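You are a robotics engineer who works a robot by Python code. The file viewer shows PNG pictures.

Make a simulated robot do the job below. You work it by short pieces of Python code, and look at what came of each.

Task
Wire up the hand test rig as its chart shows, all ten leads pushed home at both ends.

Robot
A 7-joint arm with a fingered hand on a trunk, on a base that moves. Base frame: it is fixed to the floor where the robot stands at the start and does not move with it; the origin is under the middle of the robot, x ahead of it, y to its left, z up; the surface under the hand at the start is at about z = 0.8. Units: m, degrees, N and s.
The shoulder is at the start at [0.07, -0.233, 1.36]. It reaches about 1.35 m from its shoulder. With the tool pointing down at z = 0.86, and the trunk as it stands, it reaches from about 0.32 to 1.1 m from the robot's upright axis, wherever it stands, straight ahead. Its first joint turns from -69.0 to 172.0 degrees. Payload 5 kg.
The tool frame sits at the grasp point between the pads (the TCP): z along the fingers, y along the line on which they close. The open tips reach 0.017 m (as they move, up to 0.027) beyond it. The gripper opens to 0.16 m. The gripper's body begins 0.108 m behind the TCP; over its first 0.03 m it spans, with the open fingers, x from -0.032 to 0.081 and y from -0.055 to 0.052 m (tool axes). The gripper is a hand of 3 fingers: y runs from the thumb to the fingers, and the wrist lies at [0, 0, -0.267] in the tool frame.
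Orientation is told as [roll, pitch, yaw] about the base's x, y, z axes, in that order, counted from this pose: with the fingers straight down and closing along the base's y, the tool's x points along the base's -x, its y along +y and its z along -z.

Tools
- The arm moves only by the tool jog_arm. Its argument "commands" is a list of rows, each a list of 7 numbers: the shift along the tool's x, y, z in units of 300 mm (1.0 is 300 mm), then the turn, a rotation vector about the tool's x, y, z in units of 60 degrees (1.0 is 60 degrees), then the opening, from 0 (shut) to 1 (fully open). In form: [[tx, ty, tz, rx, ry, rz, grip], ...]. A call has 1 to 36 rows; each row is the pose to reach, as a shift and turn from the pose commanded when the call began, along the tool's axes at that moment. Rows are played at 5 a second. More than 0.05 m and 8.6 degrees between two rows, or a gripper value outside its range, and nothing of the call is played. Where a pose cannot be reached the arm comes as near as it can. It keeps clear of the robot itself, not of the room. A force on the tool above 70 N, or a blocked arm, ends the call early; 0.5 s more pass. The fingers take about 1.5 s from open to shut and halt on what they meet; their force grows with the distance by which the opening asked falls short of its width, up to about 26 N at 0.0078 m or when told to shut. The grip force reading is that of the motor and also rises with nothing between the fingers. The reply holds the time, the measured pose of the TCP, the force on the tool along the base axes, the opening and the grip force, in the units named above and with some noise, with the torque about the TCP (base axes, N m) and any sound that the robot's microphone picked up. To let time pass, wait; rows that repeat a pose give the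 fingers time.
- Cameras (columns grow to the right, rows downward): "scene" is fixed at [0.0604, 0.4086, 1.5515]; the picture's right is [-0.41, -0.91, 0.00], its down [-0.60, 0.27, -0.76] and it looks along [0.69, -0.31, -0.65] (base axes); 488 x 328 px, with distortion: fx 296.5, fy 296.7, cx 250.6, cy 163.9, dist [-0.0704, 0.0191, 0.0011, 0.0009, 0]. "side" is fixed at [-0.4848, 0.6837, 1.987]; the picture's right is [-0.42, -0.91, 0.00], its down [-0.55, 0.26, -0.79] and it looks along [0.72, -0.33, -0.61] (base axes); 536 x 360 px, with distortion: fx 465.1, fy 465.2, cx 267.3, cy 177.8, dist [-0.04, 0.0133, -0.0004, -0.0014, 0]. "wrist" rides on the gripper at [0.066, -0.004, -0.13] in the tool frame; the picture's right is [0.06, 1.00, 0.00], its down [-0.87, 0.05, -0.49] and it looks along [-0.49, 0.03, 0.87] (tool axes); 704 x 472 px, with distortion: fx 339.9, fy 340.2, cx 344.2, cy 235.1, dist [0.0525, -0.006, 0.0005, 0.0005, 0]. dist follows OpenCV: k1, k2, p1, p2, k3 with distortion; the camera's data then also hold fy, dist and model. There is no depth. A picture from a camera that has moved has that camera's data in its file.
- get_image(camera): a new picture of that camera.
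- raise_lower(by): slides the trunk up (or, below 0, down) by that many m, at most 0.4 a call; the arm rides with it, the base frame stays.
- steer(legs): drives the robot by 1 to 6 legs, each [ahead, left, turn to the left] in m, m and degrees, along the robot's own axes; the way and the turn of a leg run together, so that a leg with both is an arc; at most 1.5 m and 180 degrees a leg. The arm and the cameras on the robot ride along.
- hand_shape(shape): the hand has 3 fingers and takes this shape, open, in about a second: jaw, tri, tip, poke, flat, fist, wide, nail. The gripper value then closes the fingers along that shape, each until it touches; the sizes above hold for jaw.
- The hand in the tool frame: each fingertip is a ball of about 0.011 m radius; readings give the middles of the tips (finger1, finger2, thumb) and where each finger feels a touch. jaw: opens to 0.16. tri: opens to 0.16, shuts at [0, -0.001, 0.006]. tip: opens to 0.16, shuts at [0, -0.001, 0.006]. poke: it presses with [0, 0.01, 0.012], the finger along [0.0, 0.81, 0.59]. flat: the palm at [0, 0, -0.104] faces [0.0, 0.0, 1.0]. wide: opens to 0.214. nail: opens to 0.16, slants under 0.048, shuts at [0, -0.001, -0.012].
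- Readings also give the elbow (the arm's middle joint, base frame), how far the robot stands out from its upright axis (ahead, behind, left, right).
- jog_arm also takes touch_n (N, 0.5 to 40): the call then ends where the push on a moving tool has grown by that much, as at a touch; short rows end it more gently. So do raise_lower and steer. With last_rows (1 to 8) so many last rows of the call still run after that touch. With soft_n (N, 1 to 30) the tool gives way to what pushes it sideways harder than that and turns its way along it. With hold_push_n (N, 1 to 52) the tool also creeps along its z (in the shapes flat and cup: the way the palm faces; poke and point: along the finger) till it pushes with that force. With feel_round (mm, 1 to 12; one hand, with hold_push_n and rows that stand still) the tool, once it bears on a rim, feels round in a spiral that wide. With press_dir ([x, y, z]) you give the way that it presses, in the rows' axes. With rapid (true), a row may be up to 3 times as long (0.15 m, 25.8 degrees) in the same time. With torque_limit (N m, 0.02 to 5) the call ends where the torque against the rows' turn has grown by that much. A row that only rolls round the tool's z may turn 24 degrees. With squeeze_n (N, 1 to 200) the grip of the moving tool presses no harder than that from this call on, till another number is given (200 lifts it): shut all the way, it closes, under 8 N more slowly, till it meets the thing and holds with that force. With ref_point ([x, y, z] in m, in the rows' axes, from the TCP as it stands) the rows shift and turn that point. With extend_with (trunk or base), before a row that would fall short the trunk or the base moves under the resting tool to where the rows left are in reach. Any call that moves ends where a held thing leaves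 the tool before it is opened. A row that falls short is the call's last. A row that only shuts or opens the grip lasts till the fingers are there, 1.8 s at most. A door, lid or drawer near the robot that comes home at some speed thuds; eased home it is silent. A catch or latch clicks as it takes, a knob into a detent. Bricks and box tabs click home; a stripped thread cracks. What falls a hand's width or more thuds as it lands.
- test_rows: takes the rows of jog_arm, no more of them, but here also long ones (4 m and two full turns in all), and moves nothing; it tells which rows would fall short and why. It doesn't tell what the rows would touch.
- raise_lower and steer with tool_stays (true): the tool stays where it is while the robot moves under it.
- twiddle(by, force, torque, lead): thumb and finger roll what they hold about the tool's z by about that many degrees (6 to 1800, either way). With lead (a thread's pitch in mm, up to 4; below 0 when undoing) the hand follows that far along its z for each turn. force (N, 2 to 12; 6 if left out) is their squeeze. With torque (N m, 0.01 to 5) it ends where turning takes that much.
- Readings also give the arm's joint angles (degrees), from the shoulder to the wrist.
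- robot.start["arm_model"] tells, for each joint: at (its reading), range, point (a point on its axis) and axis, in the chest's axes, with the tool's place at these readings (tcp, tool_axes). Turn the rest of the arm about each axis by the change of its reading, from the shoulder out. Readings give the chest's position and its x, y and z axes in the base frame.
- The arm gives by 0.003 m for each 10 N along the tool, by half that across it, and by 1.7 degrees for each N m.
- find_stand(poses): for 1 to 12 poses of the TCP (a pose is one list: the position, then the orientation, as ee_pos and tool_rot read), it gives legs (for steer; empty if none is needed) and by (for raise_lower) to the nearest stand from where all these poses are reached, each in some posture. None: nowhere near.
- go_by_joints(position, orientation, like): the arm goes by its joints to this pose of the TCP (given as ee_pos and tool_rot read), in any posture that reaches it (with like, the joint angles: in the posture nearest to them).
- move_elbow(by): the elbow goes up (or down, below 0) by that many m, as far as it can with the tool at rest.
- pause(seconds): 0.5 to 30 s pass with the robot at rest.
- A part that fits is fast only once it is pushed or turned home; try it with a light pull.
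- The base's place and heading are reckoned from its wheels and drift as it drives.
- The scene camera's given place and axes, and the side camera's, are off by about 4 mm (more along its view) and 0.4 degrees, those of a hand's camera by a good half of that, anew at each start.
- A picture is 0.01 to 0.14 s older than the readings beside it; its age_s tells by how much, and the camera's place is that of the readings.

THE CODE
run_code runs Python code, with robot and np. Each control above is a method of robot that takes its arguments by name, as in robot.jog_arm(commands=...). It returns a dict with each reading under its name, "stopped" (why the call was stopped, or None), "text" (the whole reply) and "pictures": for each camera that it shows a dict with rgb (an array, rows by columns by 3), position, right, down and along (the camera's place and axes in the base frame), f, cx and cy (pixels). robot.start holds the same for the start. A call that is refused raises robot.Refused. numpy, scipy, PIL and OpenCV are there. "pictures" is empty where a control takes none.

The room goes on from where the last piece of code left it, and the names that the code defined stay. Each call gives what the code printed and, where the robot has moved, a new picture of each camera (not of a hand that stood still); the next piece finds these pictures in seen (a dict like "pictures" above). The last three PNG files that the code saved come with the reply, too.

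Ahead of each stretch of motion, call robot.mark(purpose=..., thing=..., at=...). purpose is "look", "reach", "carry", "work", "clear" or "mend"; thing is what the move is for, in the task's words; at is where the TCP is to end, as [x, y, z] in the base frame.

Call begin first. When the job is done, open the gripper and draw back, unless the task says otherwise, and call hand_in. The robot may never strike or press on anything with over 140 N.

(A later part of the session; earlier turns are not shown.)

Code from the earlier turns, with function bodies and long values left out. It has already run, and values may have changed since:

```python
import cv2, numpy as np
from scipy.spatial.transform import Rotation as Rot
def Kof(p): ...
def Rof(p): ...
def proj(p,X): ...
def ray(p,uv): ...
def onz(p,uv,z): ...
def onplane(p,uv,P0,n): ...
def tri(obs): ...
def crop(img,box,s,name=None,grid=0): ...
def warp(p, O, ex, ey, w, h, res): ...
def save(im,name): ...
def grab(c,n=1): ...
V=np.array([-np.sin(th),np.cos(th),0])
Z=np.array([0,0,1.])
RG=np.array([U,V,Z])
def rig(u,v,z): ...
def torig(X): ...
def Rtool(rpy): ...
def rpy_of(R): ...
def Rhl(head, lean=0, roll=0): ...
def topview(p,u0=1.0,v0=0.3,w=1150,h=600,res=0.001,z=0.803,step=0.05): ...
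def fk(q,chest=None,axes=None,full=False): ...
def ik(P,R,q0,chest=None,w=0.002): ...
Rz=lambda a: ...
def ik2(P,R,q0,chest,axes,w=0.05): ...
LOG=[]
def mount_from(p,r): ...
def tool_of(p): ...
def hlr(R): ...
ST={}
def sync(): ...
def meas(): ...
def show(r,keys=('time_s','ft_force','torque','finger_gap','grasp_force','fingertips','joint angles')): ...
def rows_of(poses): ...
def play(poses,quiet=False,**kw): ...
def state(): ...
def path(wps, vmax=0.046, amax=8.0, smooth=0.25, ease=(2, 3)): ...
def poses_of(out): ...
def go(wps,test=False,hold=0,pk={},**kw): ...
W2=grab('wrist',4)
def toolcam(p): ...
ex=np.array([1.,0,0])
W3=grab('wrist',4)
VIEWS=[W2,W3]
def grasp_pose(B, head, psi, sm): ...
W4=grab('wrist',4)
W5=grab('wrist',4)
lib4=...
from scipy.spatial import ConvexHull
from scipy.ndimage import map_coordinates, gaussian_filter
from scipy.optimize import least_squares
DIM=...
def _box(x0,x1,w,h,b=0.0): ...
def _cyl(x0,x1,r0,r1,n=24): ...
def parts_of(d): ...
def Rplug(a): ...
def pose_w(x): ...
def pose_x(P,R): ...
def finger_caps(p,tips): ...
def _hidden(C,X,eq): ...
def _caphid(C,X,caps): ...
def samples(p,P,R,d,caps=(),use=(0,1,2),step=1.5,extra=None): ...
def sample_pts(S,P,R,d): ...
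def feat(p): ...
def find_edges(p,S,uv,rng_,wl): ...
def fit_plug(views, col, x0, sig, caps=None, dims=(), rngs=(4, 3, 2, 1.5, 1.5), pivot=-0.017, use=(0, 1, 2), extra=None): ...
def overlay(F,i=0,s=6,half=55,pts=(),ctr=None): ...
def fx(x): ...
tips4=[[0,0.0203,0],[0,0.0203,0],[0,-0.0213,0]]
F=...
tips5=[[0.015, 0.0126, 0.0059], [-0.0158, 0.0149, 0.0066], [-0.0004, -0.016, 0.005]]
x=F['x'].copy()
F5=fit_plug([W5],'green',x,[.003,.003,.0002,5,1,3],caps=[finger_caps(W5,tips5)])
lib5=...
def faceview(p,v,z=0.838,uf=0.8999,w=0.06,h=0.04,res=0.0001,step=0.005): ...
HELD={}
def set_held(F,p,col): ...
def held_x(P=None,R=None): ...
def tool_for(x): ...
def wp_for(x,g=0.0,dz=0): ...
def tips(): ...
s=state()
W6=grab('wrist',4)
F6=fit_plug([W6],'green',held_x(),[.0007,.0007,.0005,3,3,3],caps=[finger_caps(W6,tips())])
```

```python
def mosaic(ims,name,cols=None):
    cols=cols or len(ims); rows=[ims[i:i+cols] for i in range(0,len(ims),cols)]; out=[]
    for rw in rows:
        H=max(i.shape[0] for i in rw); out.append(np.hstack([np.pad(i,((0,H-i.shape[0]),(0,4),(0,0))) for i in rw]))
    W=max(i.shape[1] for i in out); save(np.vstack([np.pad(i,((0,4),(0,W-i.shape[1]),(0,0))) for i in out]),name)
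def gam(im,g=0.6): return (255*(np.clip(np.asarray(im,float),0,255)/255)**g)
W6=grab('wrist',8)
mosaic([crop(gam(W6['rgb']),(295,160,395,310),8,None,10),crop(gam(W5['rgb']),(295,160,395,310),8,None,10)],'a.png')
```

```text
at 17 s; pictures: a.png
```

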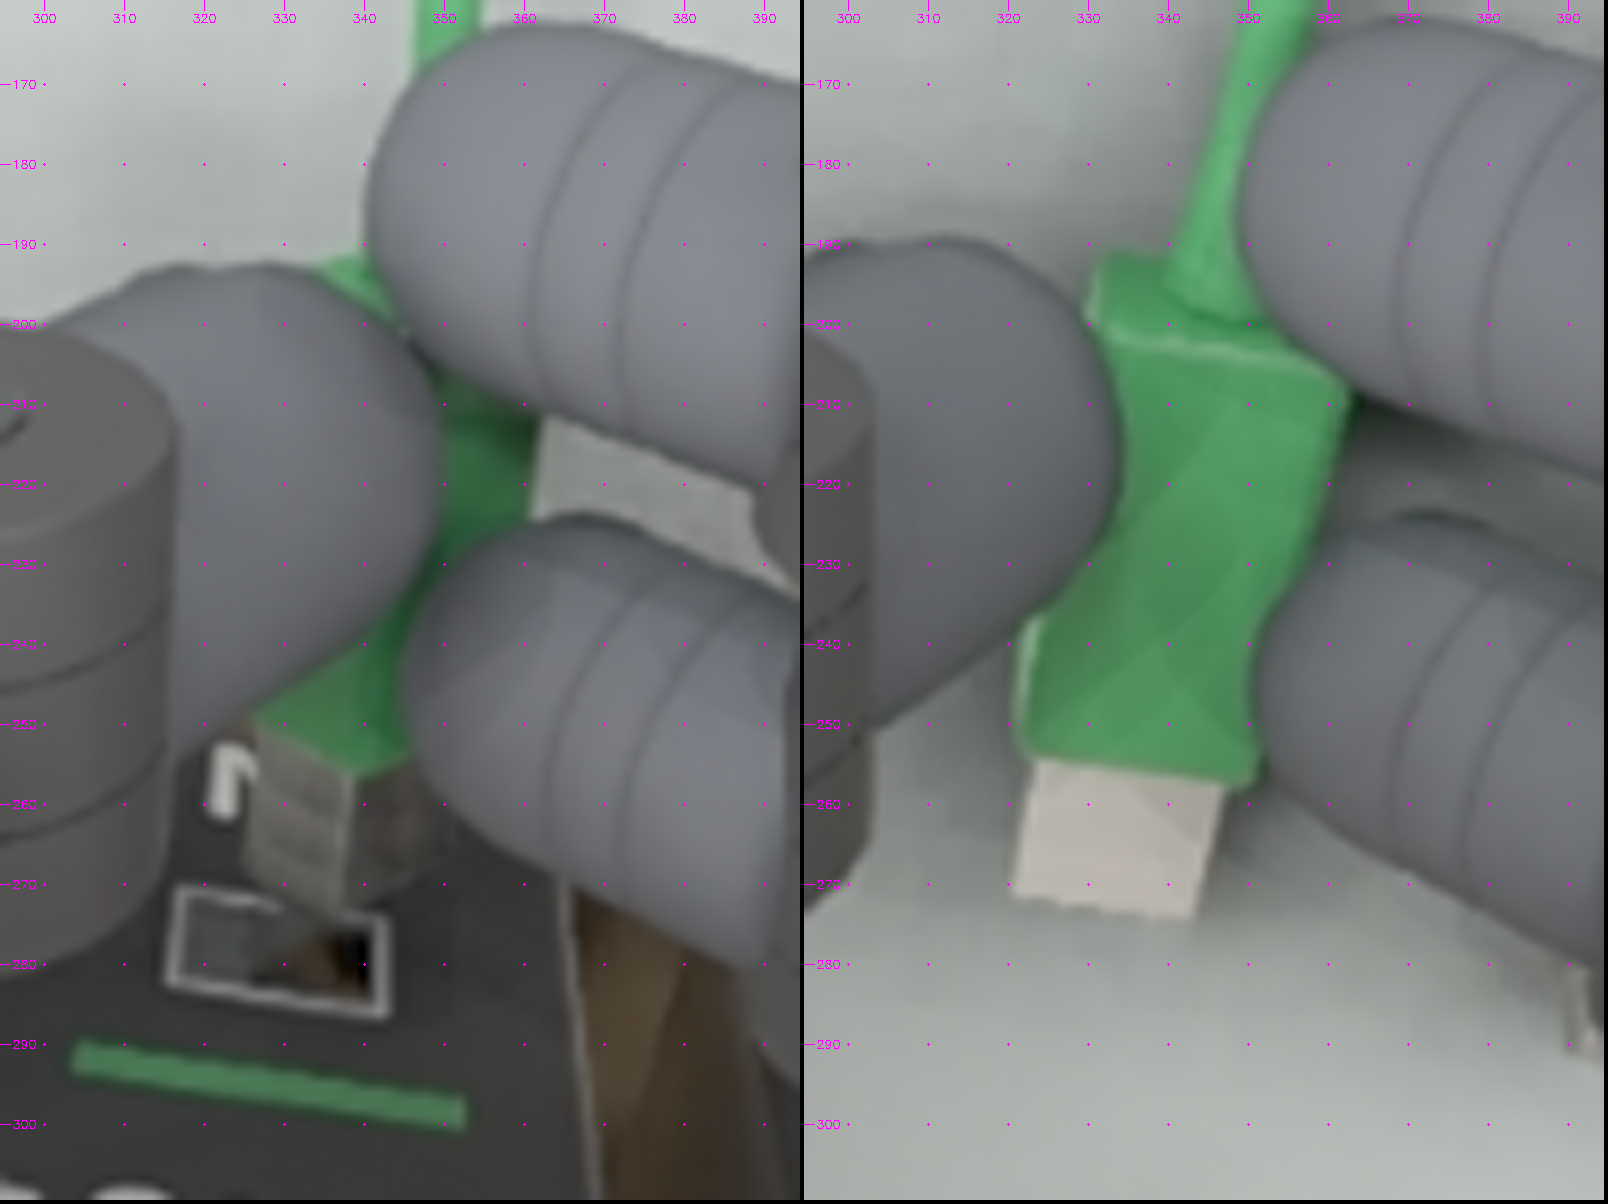

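```python
best=[]
for roll in(-65,-50,-35):
  for dz in(-0.003,0):
    x=held_x(); x[5]=roll; x[2]+=dz; x[1]+=0.0015; x[3]+=3
    F=fit_plug([W6],'green',x,[.002,.002,.002,6,6,15],caps=[finger_caps(W6,tips())],rngs=(5,4,3,2,1.5)); print(roll,fx(F['x']),round(F['err'],2),F['n']); best.append(F)
F=min(best,key=lambda F:F['err'])
mosaic([overlay(F),np.vstack([faceview(W6,-0.729,h=0.022),faceview(W3,-0.729,h=0.022),faceview(W2,-0.729,h=0.022)])],'a.png')
T4=toolcam(W4)
for x in(0.023,0.024,0.025): print(onplane(T4,(452.5,178.5),(x,0,0),ex),onplane(T4,(437.5,248),(x-0.03,0,0),ex),onplane(T4,(256,208.5),(x-0.014,0,0),ex))
```

```text
-65 [0.8821, -0.7272, 0.8393, 1.7, 6.6, -56.9] 0.36 39
-65 [0.8808, -0.7273, 0.8411, 1.8, 5.7, -56.3] 0.25 39
-50 [0.882, -0.7271, 0.8395, 1.7, 7.1, -53.9] 0.4 38
-50 [0.8807, -0.7273, 0.8415, 2.0, 6.8, -53.5] 0.45 41
-35 [0.8819, -0.7269, 0.8401, 1.2, 8.4, -49.2] 0.43 41
-35 [0.8806, -0.727, 0.842, 1.2, 8.1, -48.2] 0.35 40
[ 0.023       0.04015482 -0.00575878] [-0.007       0.03995566 -0.00774524] [ 0.009      -0.03388017 -0.01258178]
[ 0.024       0.03912797 -0.00864811] [-0.006       0.03935353 -0.00941997] [ 0.01       -0.03335596 -0.01464175]
[ 0.025       0.03810111 -0.01153744] [-0.005       0.03875139 -0.01109469] [ 0.011      -0.03283174 -0.01670172]
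at 17 s; pictures: a.png
```

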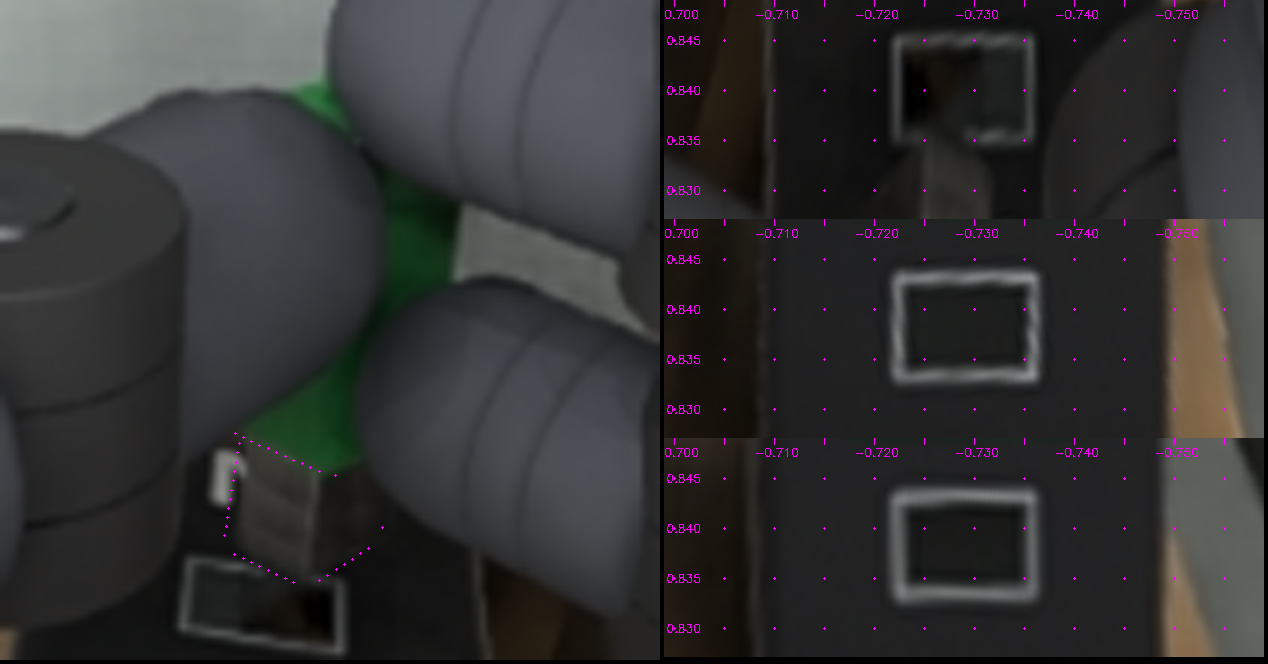

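```python
set_held(F,W6,'green'); print(HELD['p'],[np.round(HELD['R'].T@(np.array(t)-HELD['p']),4) for t in tips()])
Rt=Rhl(7.5,0,23)
c_tool=HELD['p']-0.014*HELD['R'][:,0]
Pc=rig(0.822,-0.735,0.8135); Pt=Pc-Rt@c_tool
print('thumb ball bottom',(Pt+Rt@np.array([0,-0.0101,0.0023]))[2]-0.011, 'plug',fx(pose_x(Pt+Rt@HELD['p'],Rt@HELD['R'])))
robot.mark(purpose='mend',thing='green lead, plug that rolled in the fingers',at=list(Pt))
t=torig(Pt)
r=go([[t[0]+0.004,t[1],t[2]+0.022,7.5,0,17,0],[*t,7.5,0,23,0]],pk=dict(vmax=0.02,ease=(1,2)))
W7=grab('wrist',4)
F7=fit_plug([W7],'green',held_x(),[.001,.001,.001,3,3,8],caps=[finger_caps(W7,tips())]); print(fx(held_x()),fx(F7['x']),F7['err'],F7['n'])
mosaic([overlay(F7)],'a.png')
```

```text
[-0.02129338 -0.00083842  0.01047143] [array([-0.036 , -0.0048,  0.0097]), array([-0.0066,  0.0025,  0.0132]), array([-0.0187, -0.0147, -0.0038])]
thumb ball bottom 0.8071714185350544 plug [0.836, -0.735, 0.8143, -0.0, 3.1, -33.6]
tcp(rig) [ 0.8162 -0.7401  0.8247] hlr [7.700e+00 1.000e-02 2.316e+01] cmd [ 0.8153 -0.7411  0.8242] | stopped: None
   time_s=19.1 ft_force=[-0.1, 0.1, 0.6] torque=[0.01, 0.01, -0.03] finger_gap=0.0042 grasp_force=15.0 fingertips=[[0.0148, 0.0082, 0.0048], [-0.0155, 0.0122, 0.006], [-0.0006, -0.0101, 0.0023]] joint angles=[87.5, 52.1, -126.9, 36.9, -71.6, 50.9, -20.7]
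   > touch: [[0.0089, 0.0054, 0.0153], [-0.01, 0.0077, 0.0158], [-0.0013, -0.0038, 0.0092]]
   > joints allow a turn about the tool's z of: [200.0, -170.0]
[0.8369, -0.734, 0.8147, 0.2, 3.1, -33.5] [0.8368, -0.7333, 0.8145, 2.3, 3.0, -31.2] 0.2557135122614297 38
at 19 s; pictures: scene, wrist, side, a.png
```

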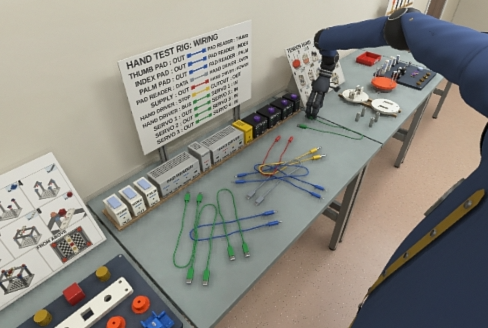

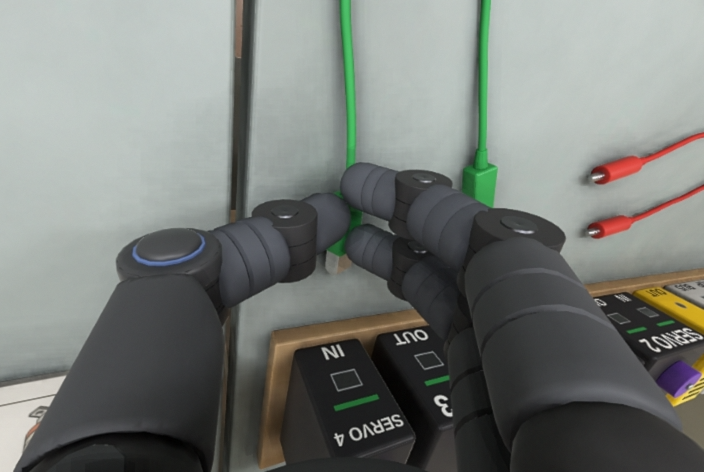

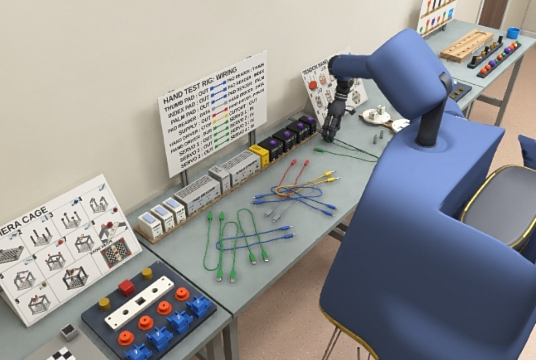

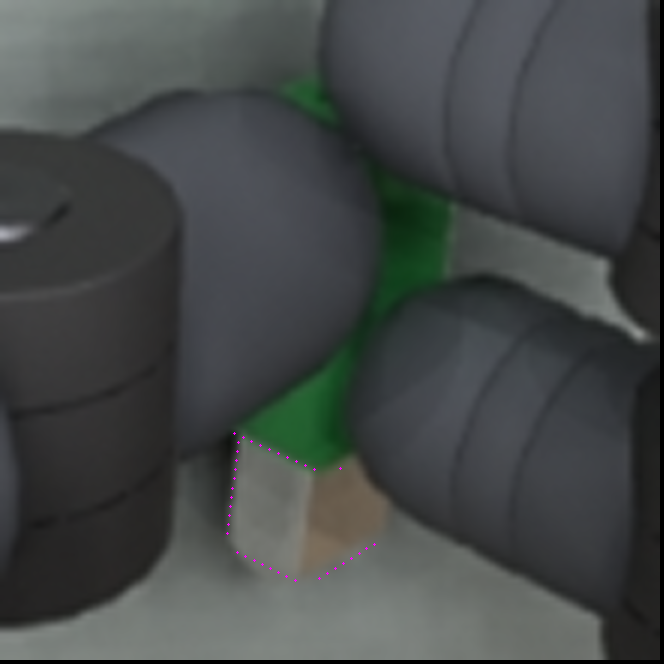

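```python
VIEWS+= [W6,W7]
s=state()
ps=poses_of([[s[0],s[1],s[2]-0.0035,7.5,0,23,0],[s[0],s[1],s[2]-0.0035,7.5,0,23,0.07],[s[0],s[1],s[2]-0.002,7.5,0,23,0.12],[s[0],s[1],s[2]-0.001,7.5,0,23,0.12],
 [s[0],s[1]+0.001,s[2]+0.003,7.5,0,17,0.125],[s[0],s[1]+0.003,s[2]+0.008,7.5,0,9,0.125],[s[0],s[1]+0.005,s[2]+0.011,7.5,0,3,0.125],[s[0],s[1]+0.006,s[2]+0.012,7.5,0,0,0.125]])
r=play(ps)
W8=grab('wrist',4)
F8=fit_plug([W8],'green',[0.8365,-0.7345,0.807,0,0,0],[.004,.004,.0002,8,1,1],caps=[finger_caps(W8,tips())],rngs=(8,6,4,2,1.5)); print(fx(F8['x']),F8['err'],F8['n'])
mosaic([overlay(F8)],'a.png')
```

```text
tcp(rig) [ 0.8162 -0.7351  0.8375] hlr [ 7.58  0.08 -0.02] cmd [ 0.8153 -0.7351  0.8362] | stopped: None
   time_s=22.1 ft_force=[0.7, -0.2, -0.7] torque=[0.01, -0.01, 0.01] finger_gap=0.0205 grasp_force=0.1 fingertips=[[0.0152, 0.0211, 0.006], [-0.015, 0.0192, 0.006], [0.0008, -0.0216, 0.0046]] joint angles=[94.4, 62.2, -118.9, 65.9, -67.3, 11.5, -1.8]
   > joints allow a turn about the tool's z of: [180.0, -180.0]
[0.8396, -0.7326, 0.8072, 5.0, 0.4, -0.6] 0.06634336069977485 141
at 22 s; pictures: scene, wrist, side, a.png
```

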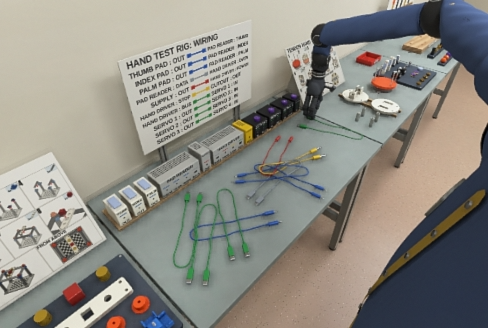

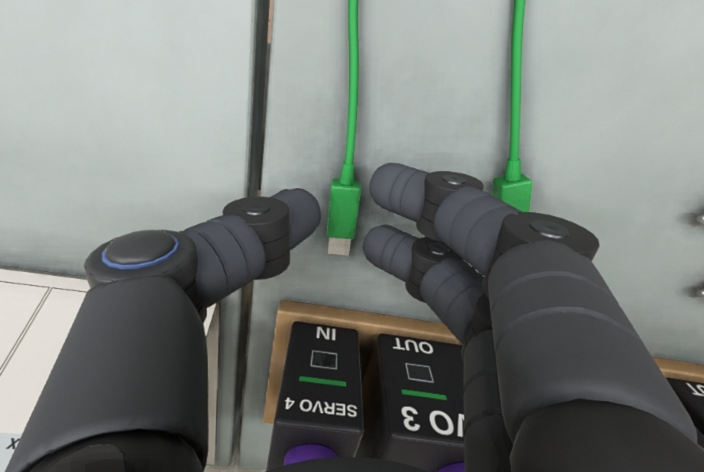

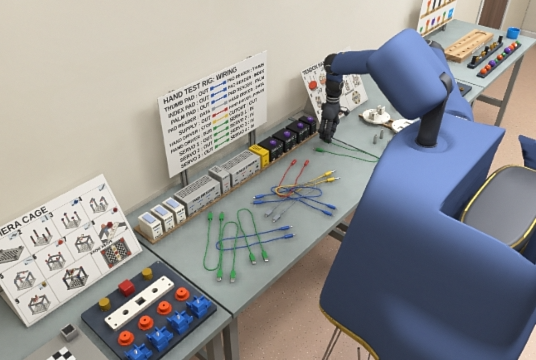

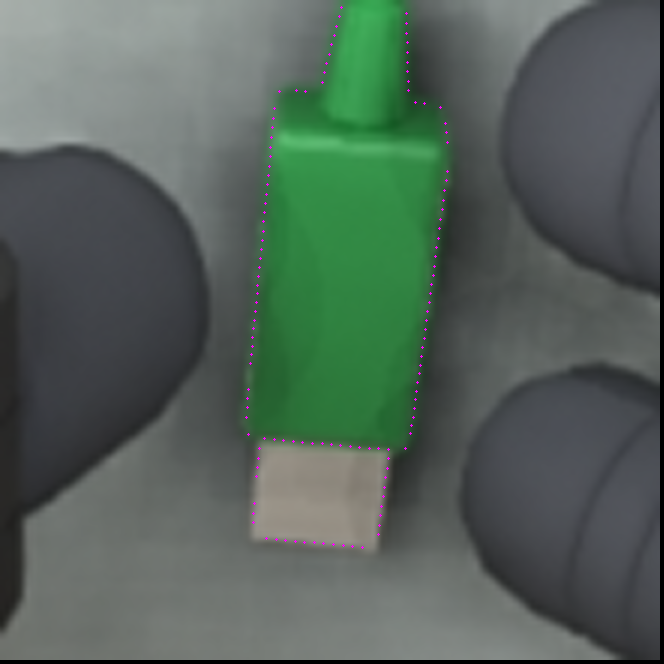

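```python
VIEWS.append(W8)
def descend(x,psi=12,sm=0.0155,g=0.12,zt=0.8185):
    G,h=grasp_pose(x[:2],x[3],psi,sm); s=state(); h+=360*np.round((s[3]-h)/360)
    off=torig(ST['P'])-torig(meas()[0]); Gc=G+off[:2]
    wp=[[*Gc,max(zt+0.012,s[2]-off[2]-0.012)+off[2],h,0,0,g],[*Gc,zt+off[2]-0.005,h,0,0,g]]
    return go(wp,pk=dict(vmax=0.005,amax=4,ease=(0,0),smooth=0.3),touch_n=2.5)
robot.mark(purpose='mend',thing='green lead, plug for SERVO 4 IN',at=list(rig(0.817,-0.735,0.8185)))
r=descend(F8['x'])
r=play([(ST['P'],ST['R'],0.0)]*2,squeeze_n=5,hold_push_n=3)
W9=grab('wrist',4)
F9=fit_plug([W9],'green',F8['x'],[.003,.003,.0002,5,1,3],caps=[finger_caps(W9,tips())]); print(fx(F9['x']),F9['err'],F9['n'])
set_held(F9,W9,'green'); print([np.round(HELD['R'].T@(np.array(t)-HELD['p']),4) for t in tips()])
robot.mark(purpose='carry',thing='green lead, plug for SERVO 4 IN',at=list(tool_for([0.881,-0.729,0.840,0,0,0])[0]))
s=state()
r=go([[s[0],s[1],s[2]+0.016,s[3],0,0,0]],pk=dict(vmax=0.008,ease=(1,0)))
W10=grab('wrist',4)
F10=fit_plug([W10],'green',held_x(),[.0007,.0007,.0005,3,3,8],caps=[finger_caps(W10,tips())]); print(fx(held_x()),fx(F10['x']),F10['err'],F10['n'])
mosaic([overlay(F9),overlay(F10)],'a.png')
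```

```text
tcp(rig) [ 0.8174 -0.7339  0.8199] hlr [16.85 -0.04  0.15] cmd [ 0.8174 -0.7339  0.8199] | stopped: stopped in row 6: the force on the tool changed by as much as was asked; the commanded pose now lies on the row's line, as far along as the tool got
   time_s=23.9 ft_force=[-0.1, 0.4, 1.3] torque=[-0.04, -0.01, 0.03] finger_gap=0.0206 grasp_force=0.1 fingertips=[[0.0152, 0.0211, 0.006], [-0.015, 0.0192, 0.006], [0.0008, -0.0216, 0.0046]] joint angles=[93.3, 61.4, -120.0, 64.8, -65.6, 12.5, -10.9]
   > touch: [-, -, [-0.0008, -0.0231, 0.0188]]
   > joints allow a turn about the tool's z of: [190.0, -170.0]
   > stopped in row 6: the force on the tool changed by as much as was asked; the commanded pose now lies on the row's line, as far along as the tool got
tcp(rig) [ 0.8152 -0.7362  0.819 ] hlr [16.87 -0.32  0.24] cmd [ 0.8178 -0.7342  0.8204] | stopped: None
   time_s=25.4 ft_force=[-1.3, -0.7, 3.4] torque=[-0.05, 0.01, 0.01] finger_gap=0.0063 grasp_force=4.9 fingertips=[[0.0148, 0.0132, 0.0065], [-0.0157, 0.0153, 0.0057], [0.0, -0.0163, 0.0042]] joint angles=[93.2, 61.3, -120.0, 64.6, -65.7, 12.6, -11.0]
   > mean force: [0.02, -1.22, 3.49]
   > touch: [[0.0153, 0.0061, 0.0121], [-0.0144, 0.0078, 0.0068], [-0.0006, -0.0101, 0.0112]]
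   > joints allow a turn about the tool's z of: [190.0, -170.0]
[0.8372, -0.7317, 0.807, 8.5, -0.1, 1.6] 0.09160491068556438 85
[array([-0.0391,  0.0098,  0.0054]), array([-0.0092,  0.0163,  0.0059]), array([-0.0201, -0.0172,  0.0082])]
tcp(rig) [ 0.8157 -0.7357  0.8347] hlr [ 1.687e+01  1.000e-02 -1.000e-01] cmd [ 0.8157 -0.7357  0.8346] | stopped: stopped in row 3: the held thing left the tool; the commanded pose is now the measured one
   time_s=27.6 ft_force=[-0.4, -0.4, 0.4] torque=[-0.02, 0.01, 0.03] finger_gap=0.0001 grasp_force=5.1 fingertips=[[0.0154, 0.0073, 0.0077], [-0.0155, 0.0083, 0.0059], [0.0002, -0.0076, 0.005]] joint angles=[94.5, 61.9, -119.6, 65.7, -66.8, 11.7, -10.9]
   > joints allow a turn about the tool's z of: [190.0, -170.0]
   > stopped in row 3: the held thing left the tool; the commanded pose is now the measured one
[0.8379, -0.7312, 0.8227, 8.5, 0.3, 1.3] [0.8379, -0.7312, 0.8226, 8.3, 0.2, 2.1] 0.9056770220645615 21
at 29 s; pictures: scene, wrist, side, a.png
```

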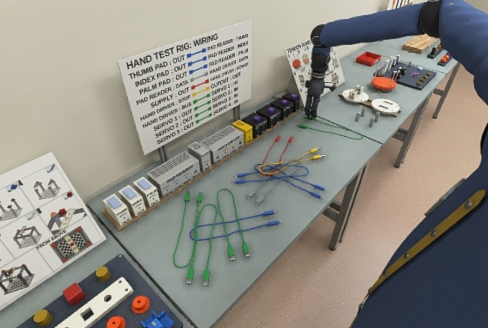

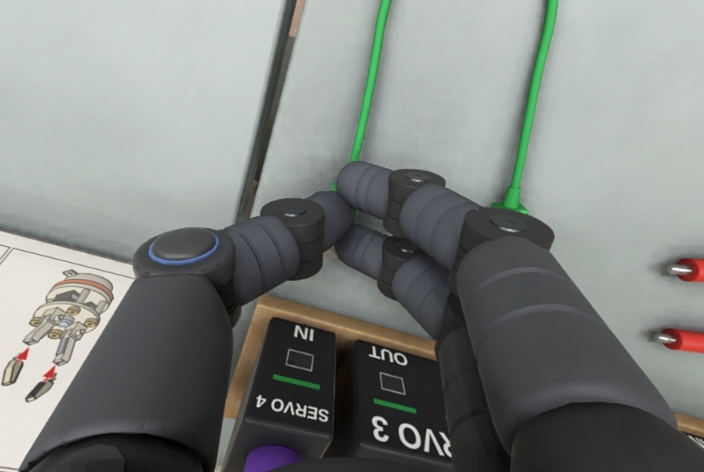

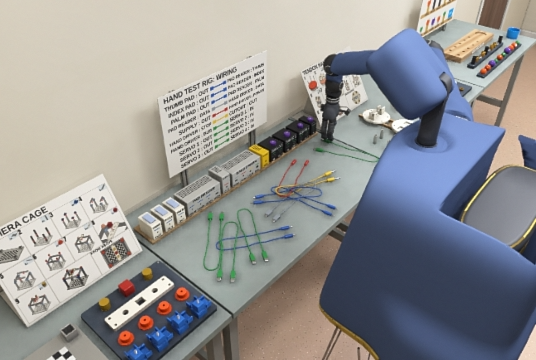

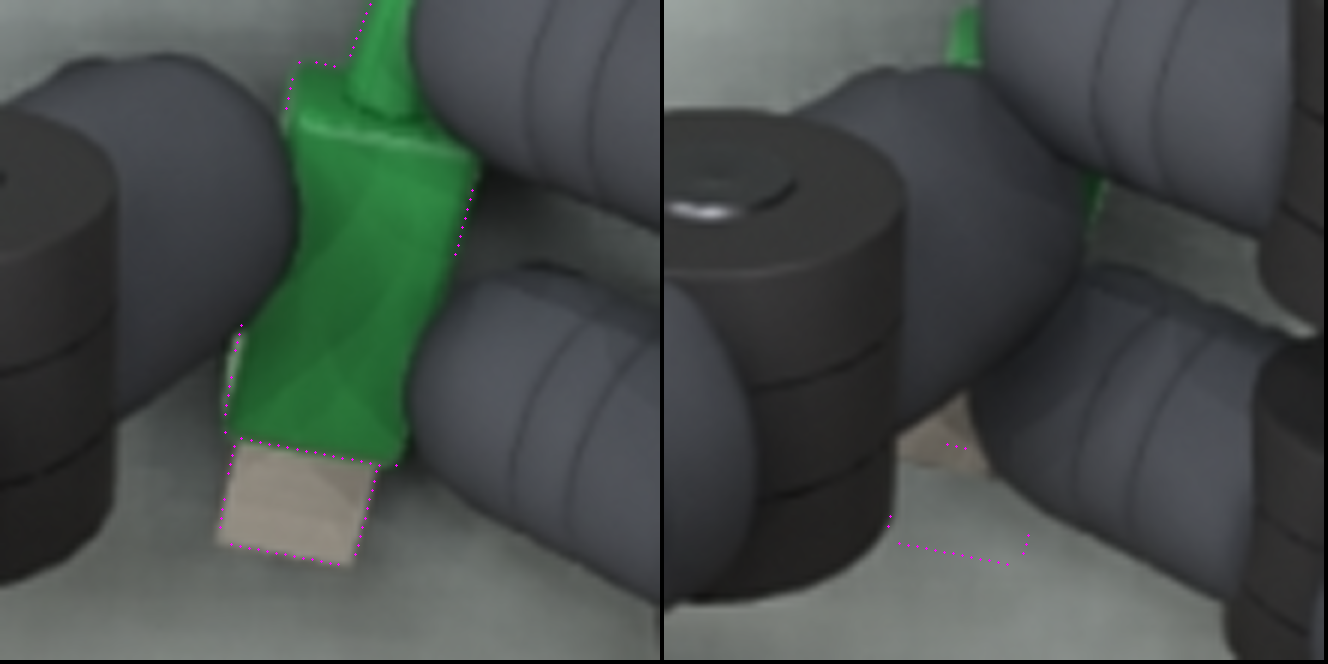

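```python
robot.mark(purpose='mend',thing='green lead, plug for SERVO 4 IN',at=list(rig(0.816,-0.735,0.84)))
s=state()
r=go([[s[0],s[1],0.847,s[3],0,0,0.1]],quiet=True)
r=robot.hand_shape(shape='jaw'); ST['g']=1.0
r=go([[s[0],s[1],0.845,s[3],0,0,0.125]],hold=3)
W11=grab('wrist',4)
F11=fit_plug([W11],'green',F9['x'],[.004,.004,.0002,8,1,1],caps=[finger_caps(W11,tips())],rngs=(8,6,4,2,1.5)); print(fx(F11['x']),F11['err'],F11['n'])
mosaic([crop(W11['rgb'],(200,140,500,320),3,None,20),crop(W8['rgb'],(200,140,500,320),3,None,20)],'a.png',1)
```

```text
tcp(rig) [ 0.8157 -0.7351  0.8445] hlr [ 1.691e+01 -1.000e-02 -1.900e-01] cmd [ 0.8157 -0.7357  0.845 ] | stopped: None
   time_s=39.2 ft_force=[-1.0, -0.5, 0.1] torque=[0.02, 0.04, 0.01] finger_gap=0.0214 grasp_force=0.0 fingertips=[[0.0149, 0.0209, 0.0058], [-0.0148, 0.0216, 0.0054], [0.0003, -0.0213, 0.0053]] joint angles=[95.4, 62.3, -119.3, 66.2, -67.9, 11.5, -11.1]
   > mean force: [-0.17, 0.12, -0.15]
   > joints allow a turn about the tool's z of: [190.0, -170.0]
[0.8397, -0.7317, 0.8069, 7.5, -0.2, 1.2] 0.05435984581550511 136
at 39 s; pictures: scene, wrist, side, a.png
```

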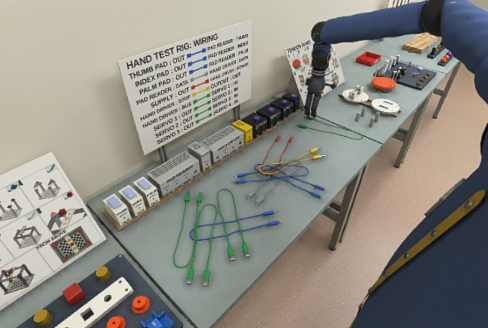

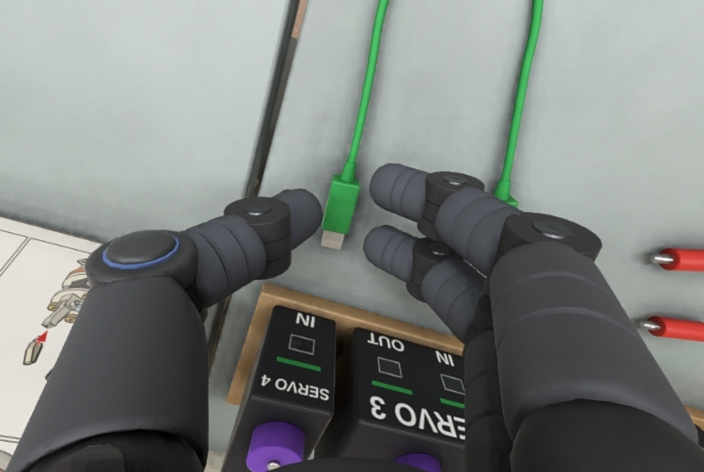

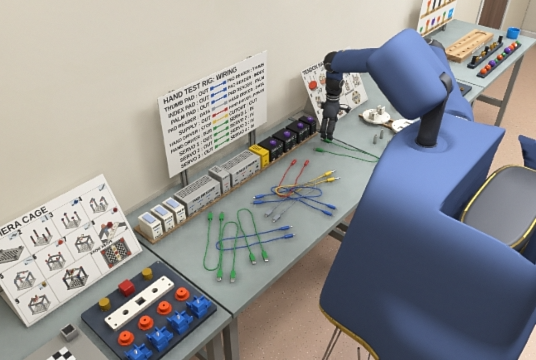

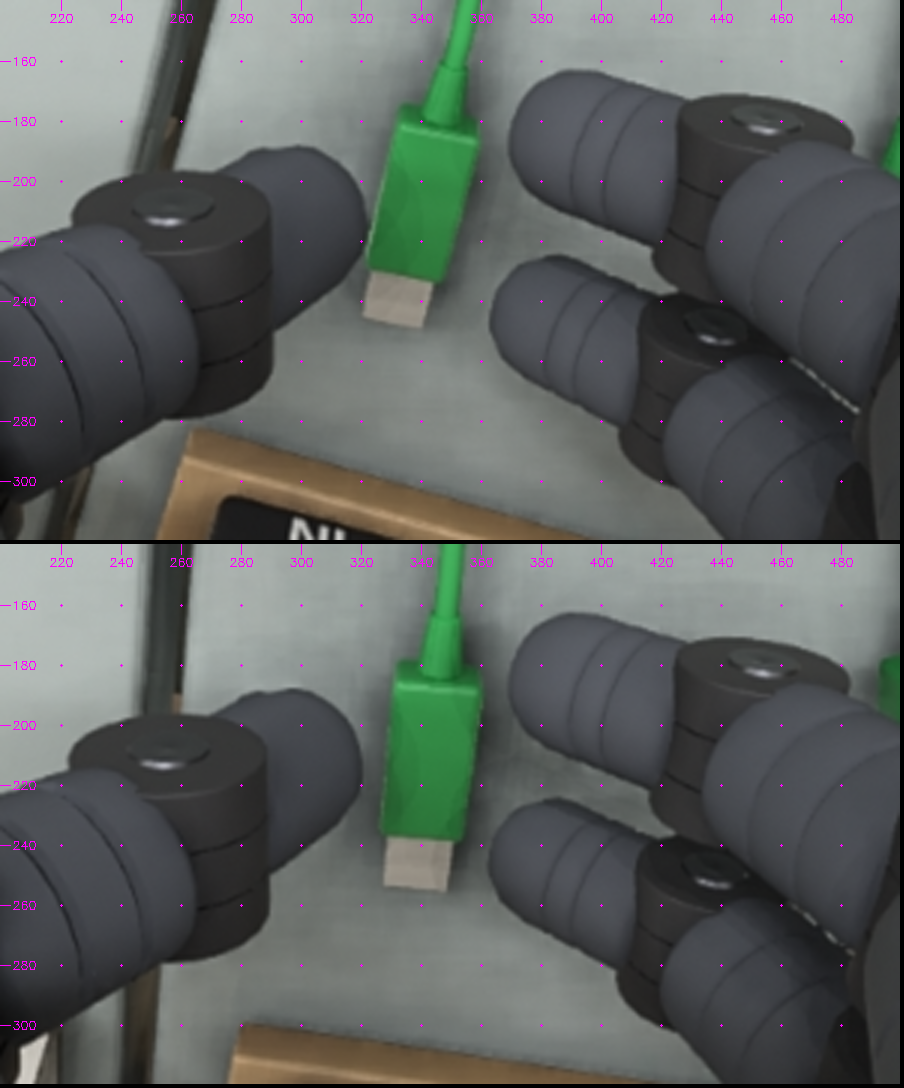

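```python
def finger_caps(p,tips):
    P,R=tool_of(p); caps=[]
    for i,t in enumerate(tips):
        t=np.array([(0.015,-0.015,0)[i],t[1],-0.0125]); s=1 if i<2 else -1
        d=t+np.array([0,s*0.024,-0.006]); pp=np.array([t[0],s*0.063,-0.06])
        caps+=[(P+R@t,P+R@d,0.012 if i<2 else 0.0132),(P+R@d,P+R@pp,0.0145)]
    return caps
r=robot.hand_shape(shape='nail'); ST['g']=1.0
G,h=grasp_pose(F11['x'][:2],F11['x'][3],10,0.0165); off=torig(ST['P'])-torig(meas()[0]); Gc=G+off[:2]
robot.mark(purpose='mend',thing='green lead, plug for SERVO 4 IN',at=list(rig(*G,0.80)))
r=go([[*Gc,0.842,h,0,0,0.2],[*Gc,0.825,h,0,0,0.14]],quiet=True,hold=1,pk=dict(ease=(0,1)))
r=go([[*Gc,0.794,h,0,0,0.14]],pk=dict(vmax=0.005,ease=(0,0)),touch_n=2.5)
W12=grab('wrist',4)
r=play([(ST['P'],ST['R'],0.0)]*2,squeeze_n=5,hold_push_n=3)
W13=grab('wrist',4)
F13=fit_plug([W13],'green',F11['x'],[.003,.003,.001,5,3,5],caps=[finger_caps(W13,tips())]); print(fx(F13['x']),F13['err'],F13['n'])
set_held(F13,W13,'green'); print([np.round(HELD['R'].T@(np.array(t)-HELD['p']),4) for t in tips()])
mosaic([crop(W12['rgb'],(260,160,440,320),4,None,20),overlay(F13)],'a.png')
```

```text
tcp(rig) [ 0.817  -0.7362  0.7996] hlr [17.43 -0.05 -0.12] cmd [ 0.817  -0.7362  0.7996] | stopped: stopped in row 7: the force on the tool changed by as much as was asked; the commanded pose now lies on the row's line, as far along as the tool got
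   time_s=44.3 ft_force=[-0.8, 0.1, 0.7] torque=[0.01, 0.0, 0.02] finger_gap=0.0221 grasp_force=0.0 fingertips=[[0.0157, 0.0221, -0.0117], [-0.0142, 0.0218, -0.0127], [0.0, -0.0233, -0.0126]] joint angles=[90.8, 61.0, -118.6, 63.9, -64.4, 11.8, -11.7]
   > touch: [-, -, [-0.0005, -0.0239, -0.0019]]
   > joints allow a turn about the tool's z of: [190.0, -170.0]
   > stopped in row 7: the force on the tool changed by as much as was asked; the commanded pose now lies on the row's line, as far along as the tool got
tcp(rig) [ 0.8163 -0.7357  0.7981] hlr [17.38  0.03 -0.13] cmd [ 0.8163 -0.7357  0.7981] | stopped: None
   time_s=45.5 ft_force=[0.8, -1.0, 3.1] torque=[0.0, -0.01, -0.01] finger_gap=0.0099 grasp_force=4.9 fingertips=[[0.0138, 0.0133, -0.0113], [-0.0159, 0.014, -0.0118], [-0.0006, -0.0182, -0.0143]] joint angles=[90.7, 61.0, -118.6, 63.7, -64.3, 11.9, -11.7]
   > mean force: [-0.06, 0.2, 2.48]
   > touch: [[0.0148, 0.0067, -0.0078], [-0.0139, 0.008, -0.0089], [-0.0018, -0.01, -0.0115]]
   > joints allow a turn about the tool's z of: [190.0, -170.0]
[0.8398, -0.7326, 0.8064, 8.1, -0.5, 1.1] 0.09181218081395892 95
[array([-0.0395,  0.0112,  0.0025]), array([-0.0103,  0.0167,  0.0031]), array([-0.0203, -0.0175,  0.0063])]
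at 46 s; pictures: scene, wrist, side, a.png
```

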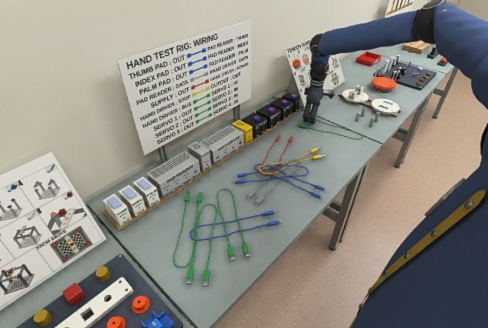

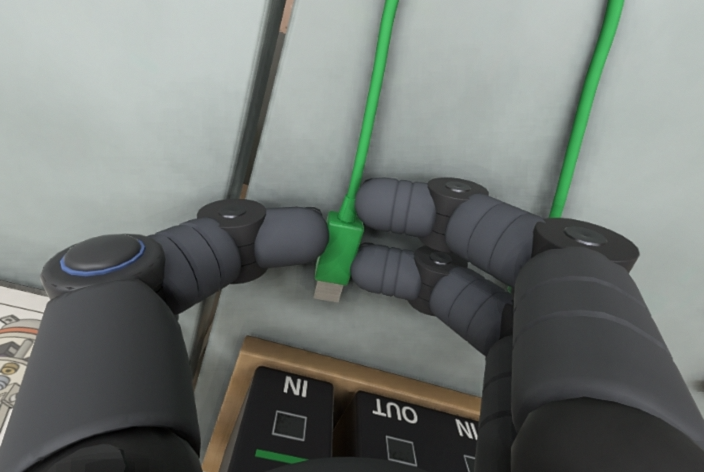

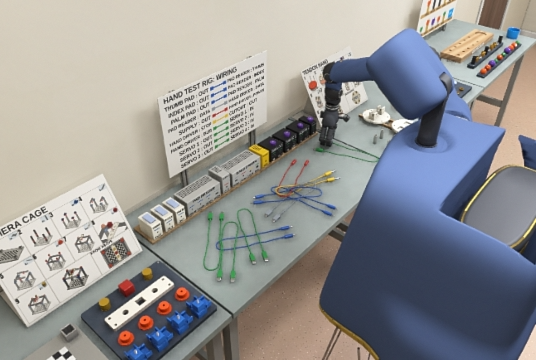

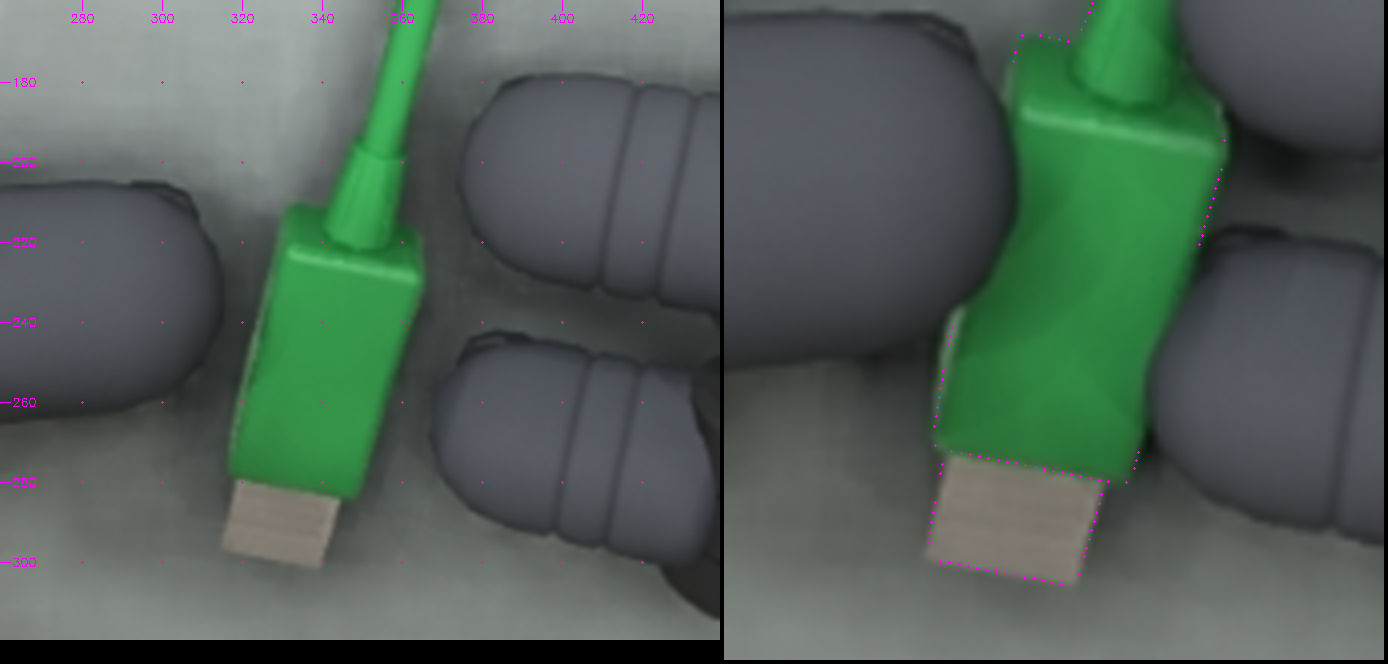

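```python
VIEWS+=[W11,W12]
robot.mark(purpose='carry',thing='green lead, plug for SERVO 4 IN',at=list(tool_for([0.881,-0.729,0.840,0,0,0])[0]))
s=state()
r=go([[s[0],s[1],s[2]+0.024,s[3],0,0,0]],pk=dict(vmax=0.008,ease=(1,0)))
W14=grab('wrist',4)
F14=fit_plug([W14],'green',held_x(),[.0007,.0007,.0007,3,3,8],caps=[finger_caps(W14,tips())]); print(fx(held_x()),fx(F14['x']),F14['err'],F14['n'])
mosaic([overlay(F14)],'a.png')
```

```text
tcp(rig) [ 0.816  -0.7346  0.8221] hlr [ 1.737e+01  1.000e-02 -1.600e-01] cmd [ 0.8163 -0.7357  0.8221] | stopped: None
   time_s=46.8 ft_force=[0.5, 0.1, -0.5] torque=[-0.01, -0.03, -0.02] finger_gap=0.0096 grasp_force=4.2 fingertips=[[0.0138, 0.0133, -0.0113], [-0.0159, 0.014, -0.0118], [-0.0006, -0.0182, -0.0143]] joint angles=[92.6, 61.8, -118.1, 64.9, -66.5, 11.3, -11.9]
   > touch: [[0.0149, 0.0046, -0.0081], [-0.0142, 0.0045, -0.0119], [-0.0023, -0.0076, -0.0135]]
   > joints allow a turn about the tool's z of: [190.0, -170.0]
[0.8396, -0.7316, 0.8302, 8.1, -0.5, 1.1] [0.8395, -0.7314, 0.8303, 8.1, 0.4, 2.0] 0.2147260346610584 99
at 48 s; pictures: scene, wrist, side, a.png
```

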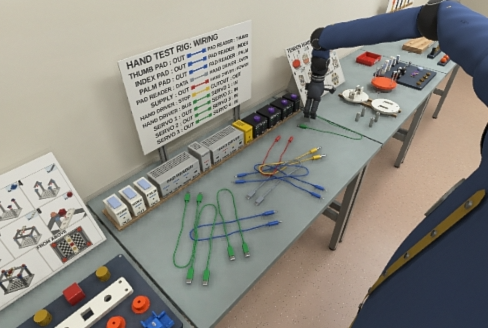

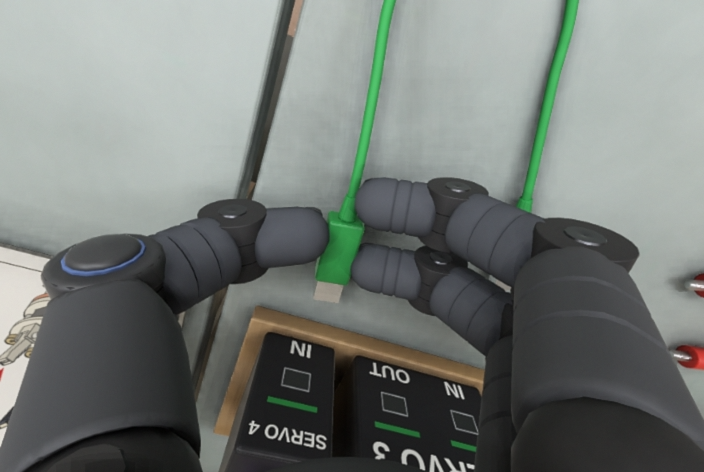

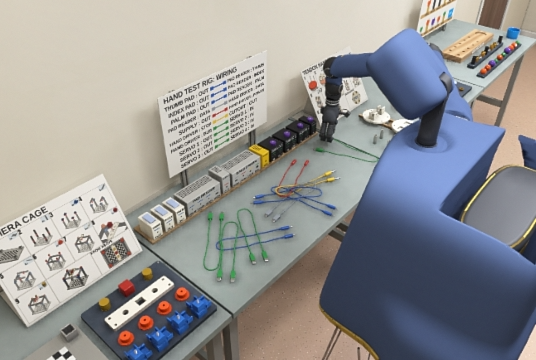

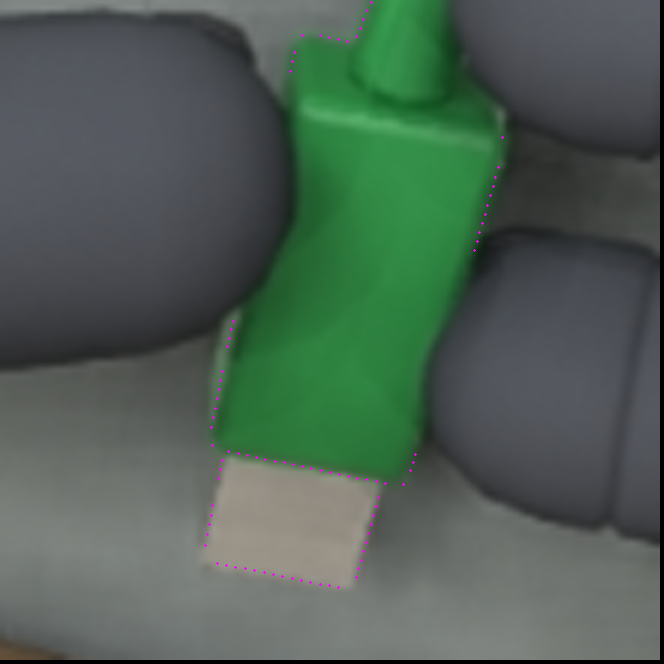

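```python
lib6=r'''
def templ(kind,res):
    n=int(0.011/res); y,x=np.mgrid[-n:n+1,-n:n+1]*res
    if kind=='frame':
        d=np.abs(np.maximum(np.abs(x)-0.0067,np.abs(y)-0.005)); T=np.exp(-(d/0.0006)**2); m=(np.abs(x)<0.0085)&(np.abs(y)<0.0068)
    elif kind in('green','grey'):
        w,h=(0.0062,0.0045) if kind=='green' else (0.0074,0.0027)
        d=np.maximum(np.abs(x)-w,np.abs(y)-h); T=np.tanh(d/0.0005); m=d<0.003
    else:
        r={'blue':0.002,'red':0.003,'yellow':0.0034}[kind]; d=np.hypot(x,y)-r; T=np.tanh(d/0.0005); m=d<0.003
    ys,xs=np.where(m); sl=np.s_[ys.min():ys.max()+1,xs.min():xs.max()+1]
    return T[sl].astype(np.float32)
def find_socket(p,kind,v,z=0.839,uf=0.899,rng=0.005):
    res=0.0001; T=templ(kind,res); th_,tw=T.shape; n=int(rng/res)
    im=warp(p,rig(uf,v+(tw//2+n)*res,z+(th_//2+n)*res),-V,-Z,tw+2*n,th_+2*n,res).astype(np.float32).mean(2)
    C=cv2.matchTemplate(im,T,cv2.TM_CCOEFF_NORMED); j,i=np.unravel_index(np.argmax(C),C.shape)
    X=rig(uf,v-(i-n)*res,z-(j-n)*res)
    return proj(p,X),float(C.max()),torig(X)
'''
open('lib6.py','w').write(lib6); exec(lib6)
VIEWS.append(W14)
OBS={}
for name,v in(('S4in',-0.729),('S3out',-0.6755),('S3in',-0.6335)):
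    for k,p in enumerate(VIEWS):
        uv,c,X=find_socket(p,'frame',v)
        if c>0.55: OBS.setdefault(name,[]).append((p,uv)); print(name,k,np.round(uv,1),round(c,2),np.round(X,4))
    X,e=tri(OBS[name]); print('=>',name,np.round(torig(X),4),np.round(e,1).tolist())
Fb=fit_plug([W14],'green',F14['x'],[.002,.002,.002,5,5,15],caps=[finger_caps(W14,tips())]); print(fx(Fb['x']),Fb['err'])
```

```text
S4in 0 [347.7 359.8] 0.92 [ 0.899  -0.729   0.8389]
S4in 1 [275.7 409.2] 0.95 [ 0.899  -0.7291  0.8389]
S4in 2 [268.5 461.5] 0.74 [ 0.899  -0.7285  0.8382]
S4in 3 [329.5 278.2] 0.79 [ 0.899  -0.729   0.8413]
S4in 4 [346.  379.1] 0.92 [ 0.899  -0.7287  0.8402]
S4in 5 [323.7 359.2] 0.93 [ 0.899  -0.7298  0.8408]
S4in 6 [301.7 343.7] 0.94 [ 0.899  -0.729   0.8389]
S4in 7 [289.8 424. ] 0.93 [ 0.899  -0.7297  0.8397]
S4in 8 [296. 379.] 0.93 [ 0.899  -0.7282  0.8391]
=> S4in [ 0.9003 -0.7288  0.8385] [[0.4, 0.4], [0.3, 0.7], [-0.9, 1.8], [0.1, -1.2], [-1.9, -0.9], [1.6, -1.6], [-0.3, 1.1], [1.5, -0.6], [-1.8, 0.3]]
S3out 0 [418.5 356.3] 0.91 [ 0.899  -0.6758  0.8386]
S3out 1 [353.4 419.3] 0.93 [ 0.899  -0.6757  0.8387]
S3out 4 [428.3 359.7] 0.92 [ 0.899  -0.6758  0.8399]
S3out 5 [418.9 372.2] 0.94 [ 0.899  -0.6768  0.8405]
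S3out 6 [389.1 366.6] 0.93 [ 0.899  -0.6759  0.8386]
S3out 7 [400.3 449.4] 0.91 [ 0.899  -0.6769  0.8395]
S3out 8 [393.8 403.5] 0.93 [ 0.899  -0.6749  0.8388]
=> S3out [ 0.8992 -0.6759  0.8391] [[0.0, 0.8], [-0.3, 0.7], [-1.0, -0.8], [1.0, -1.7], [0.0, 0.9], [1.8, -0.2], [-1.7, 0.3]]
S3in 0 [476.1 354. ] 0.94 [ 0.899  -0.6342  0.8385]
S3in 1 [411.5 427.6] 0.94 [ 0.899  -0.6342  0.8386]
S3in 6 [452.7 383.9] 0.9 [ 0.899  -0.6344  0.8384]
S3in 8 [463.9 421.8] 0.93 [ 0.899  -0.6335  0.8386]
=> S3in [ 0.8984 -0.6344  0.839 ] [[-0.0, 0.1], [0.0, -0.0], [0.7, 0.2], [-0.8, -0.4]]
[0.8398, -0.7313, 0.83, 8.0, 1.1, 1.8] 0.1956967959142064
at 48 s; pictures: none, as the robot has not moved
```

```python
ds=[];rs=[]
for e,rot,p in LOG:
    P,R=tool_of(p); ds.append(R.T@(np.array(e)-P)); rs.append(np.degrees(Rot.from_matrix(R.T@Rtool(rot)).as_rotvec()))
ds=np.array(ds)*1000; rs=np.array(rs)
print(np.round(ds,1)); print(ds.mean(0),ds.std(0)); print(rs.mean(0),rs.std(0))
```

```text
[]
code26:6: RuntimeWarning: Mean of empty slice.
  print(np.round(ds,1)); print(ds.mean(0),ds.std(0)); print(rs.mean(0),rs.std(0))
numpy/_core/_methods.py:144: RuntimeWarning: invalid value encountered in scalar divide
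  ret = ret.dtype.type(ret / rcount)
numpy/_core/_methods.py:222: RuntimeWarning: Degrees of freedom <= 0 for slice
  ret = _var(a, axis=axis, dtype=dtype, out=out, ddof=ddof,
numpy/_core/_methods.py:180: RuntimeWarning: invalid value encountered in divide
  arrmean = um.true_divide(arrmean, div, out=arrmean,
numpy/_core/_methods.py:214: RuntimeWarning: invalid value encountered in scalar divide
  ret = ret.dtype.type(ret / rcount)
nan nan
nan nan
at 48 s; pictures: none, as the robot has not moved
```

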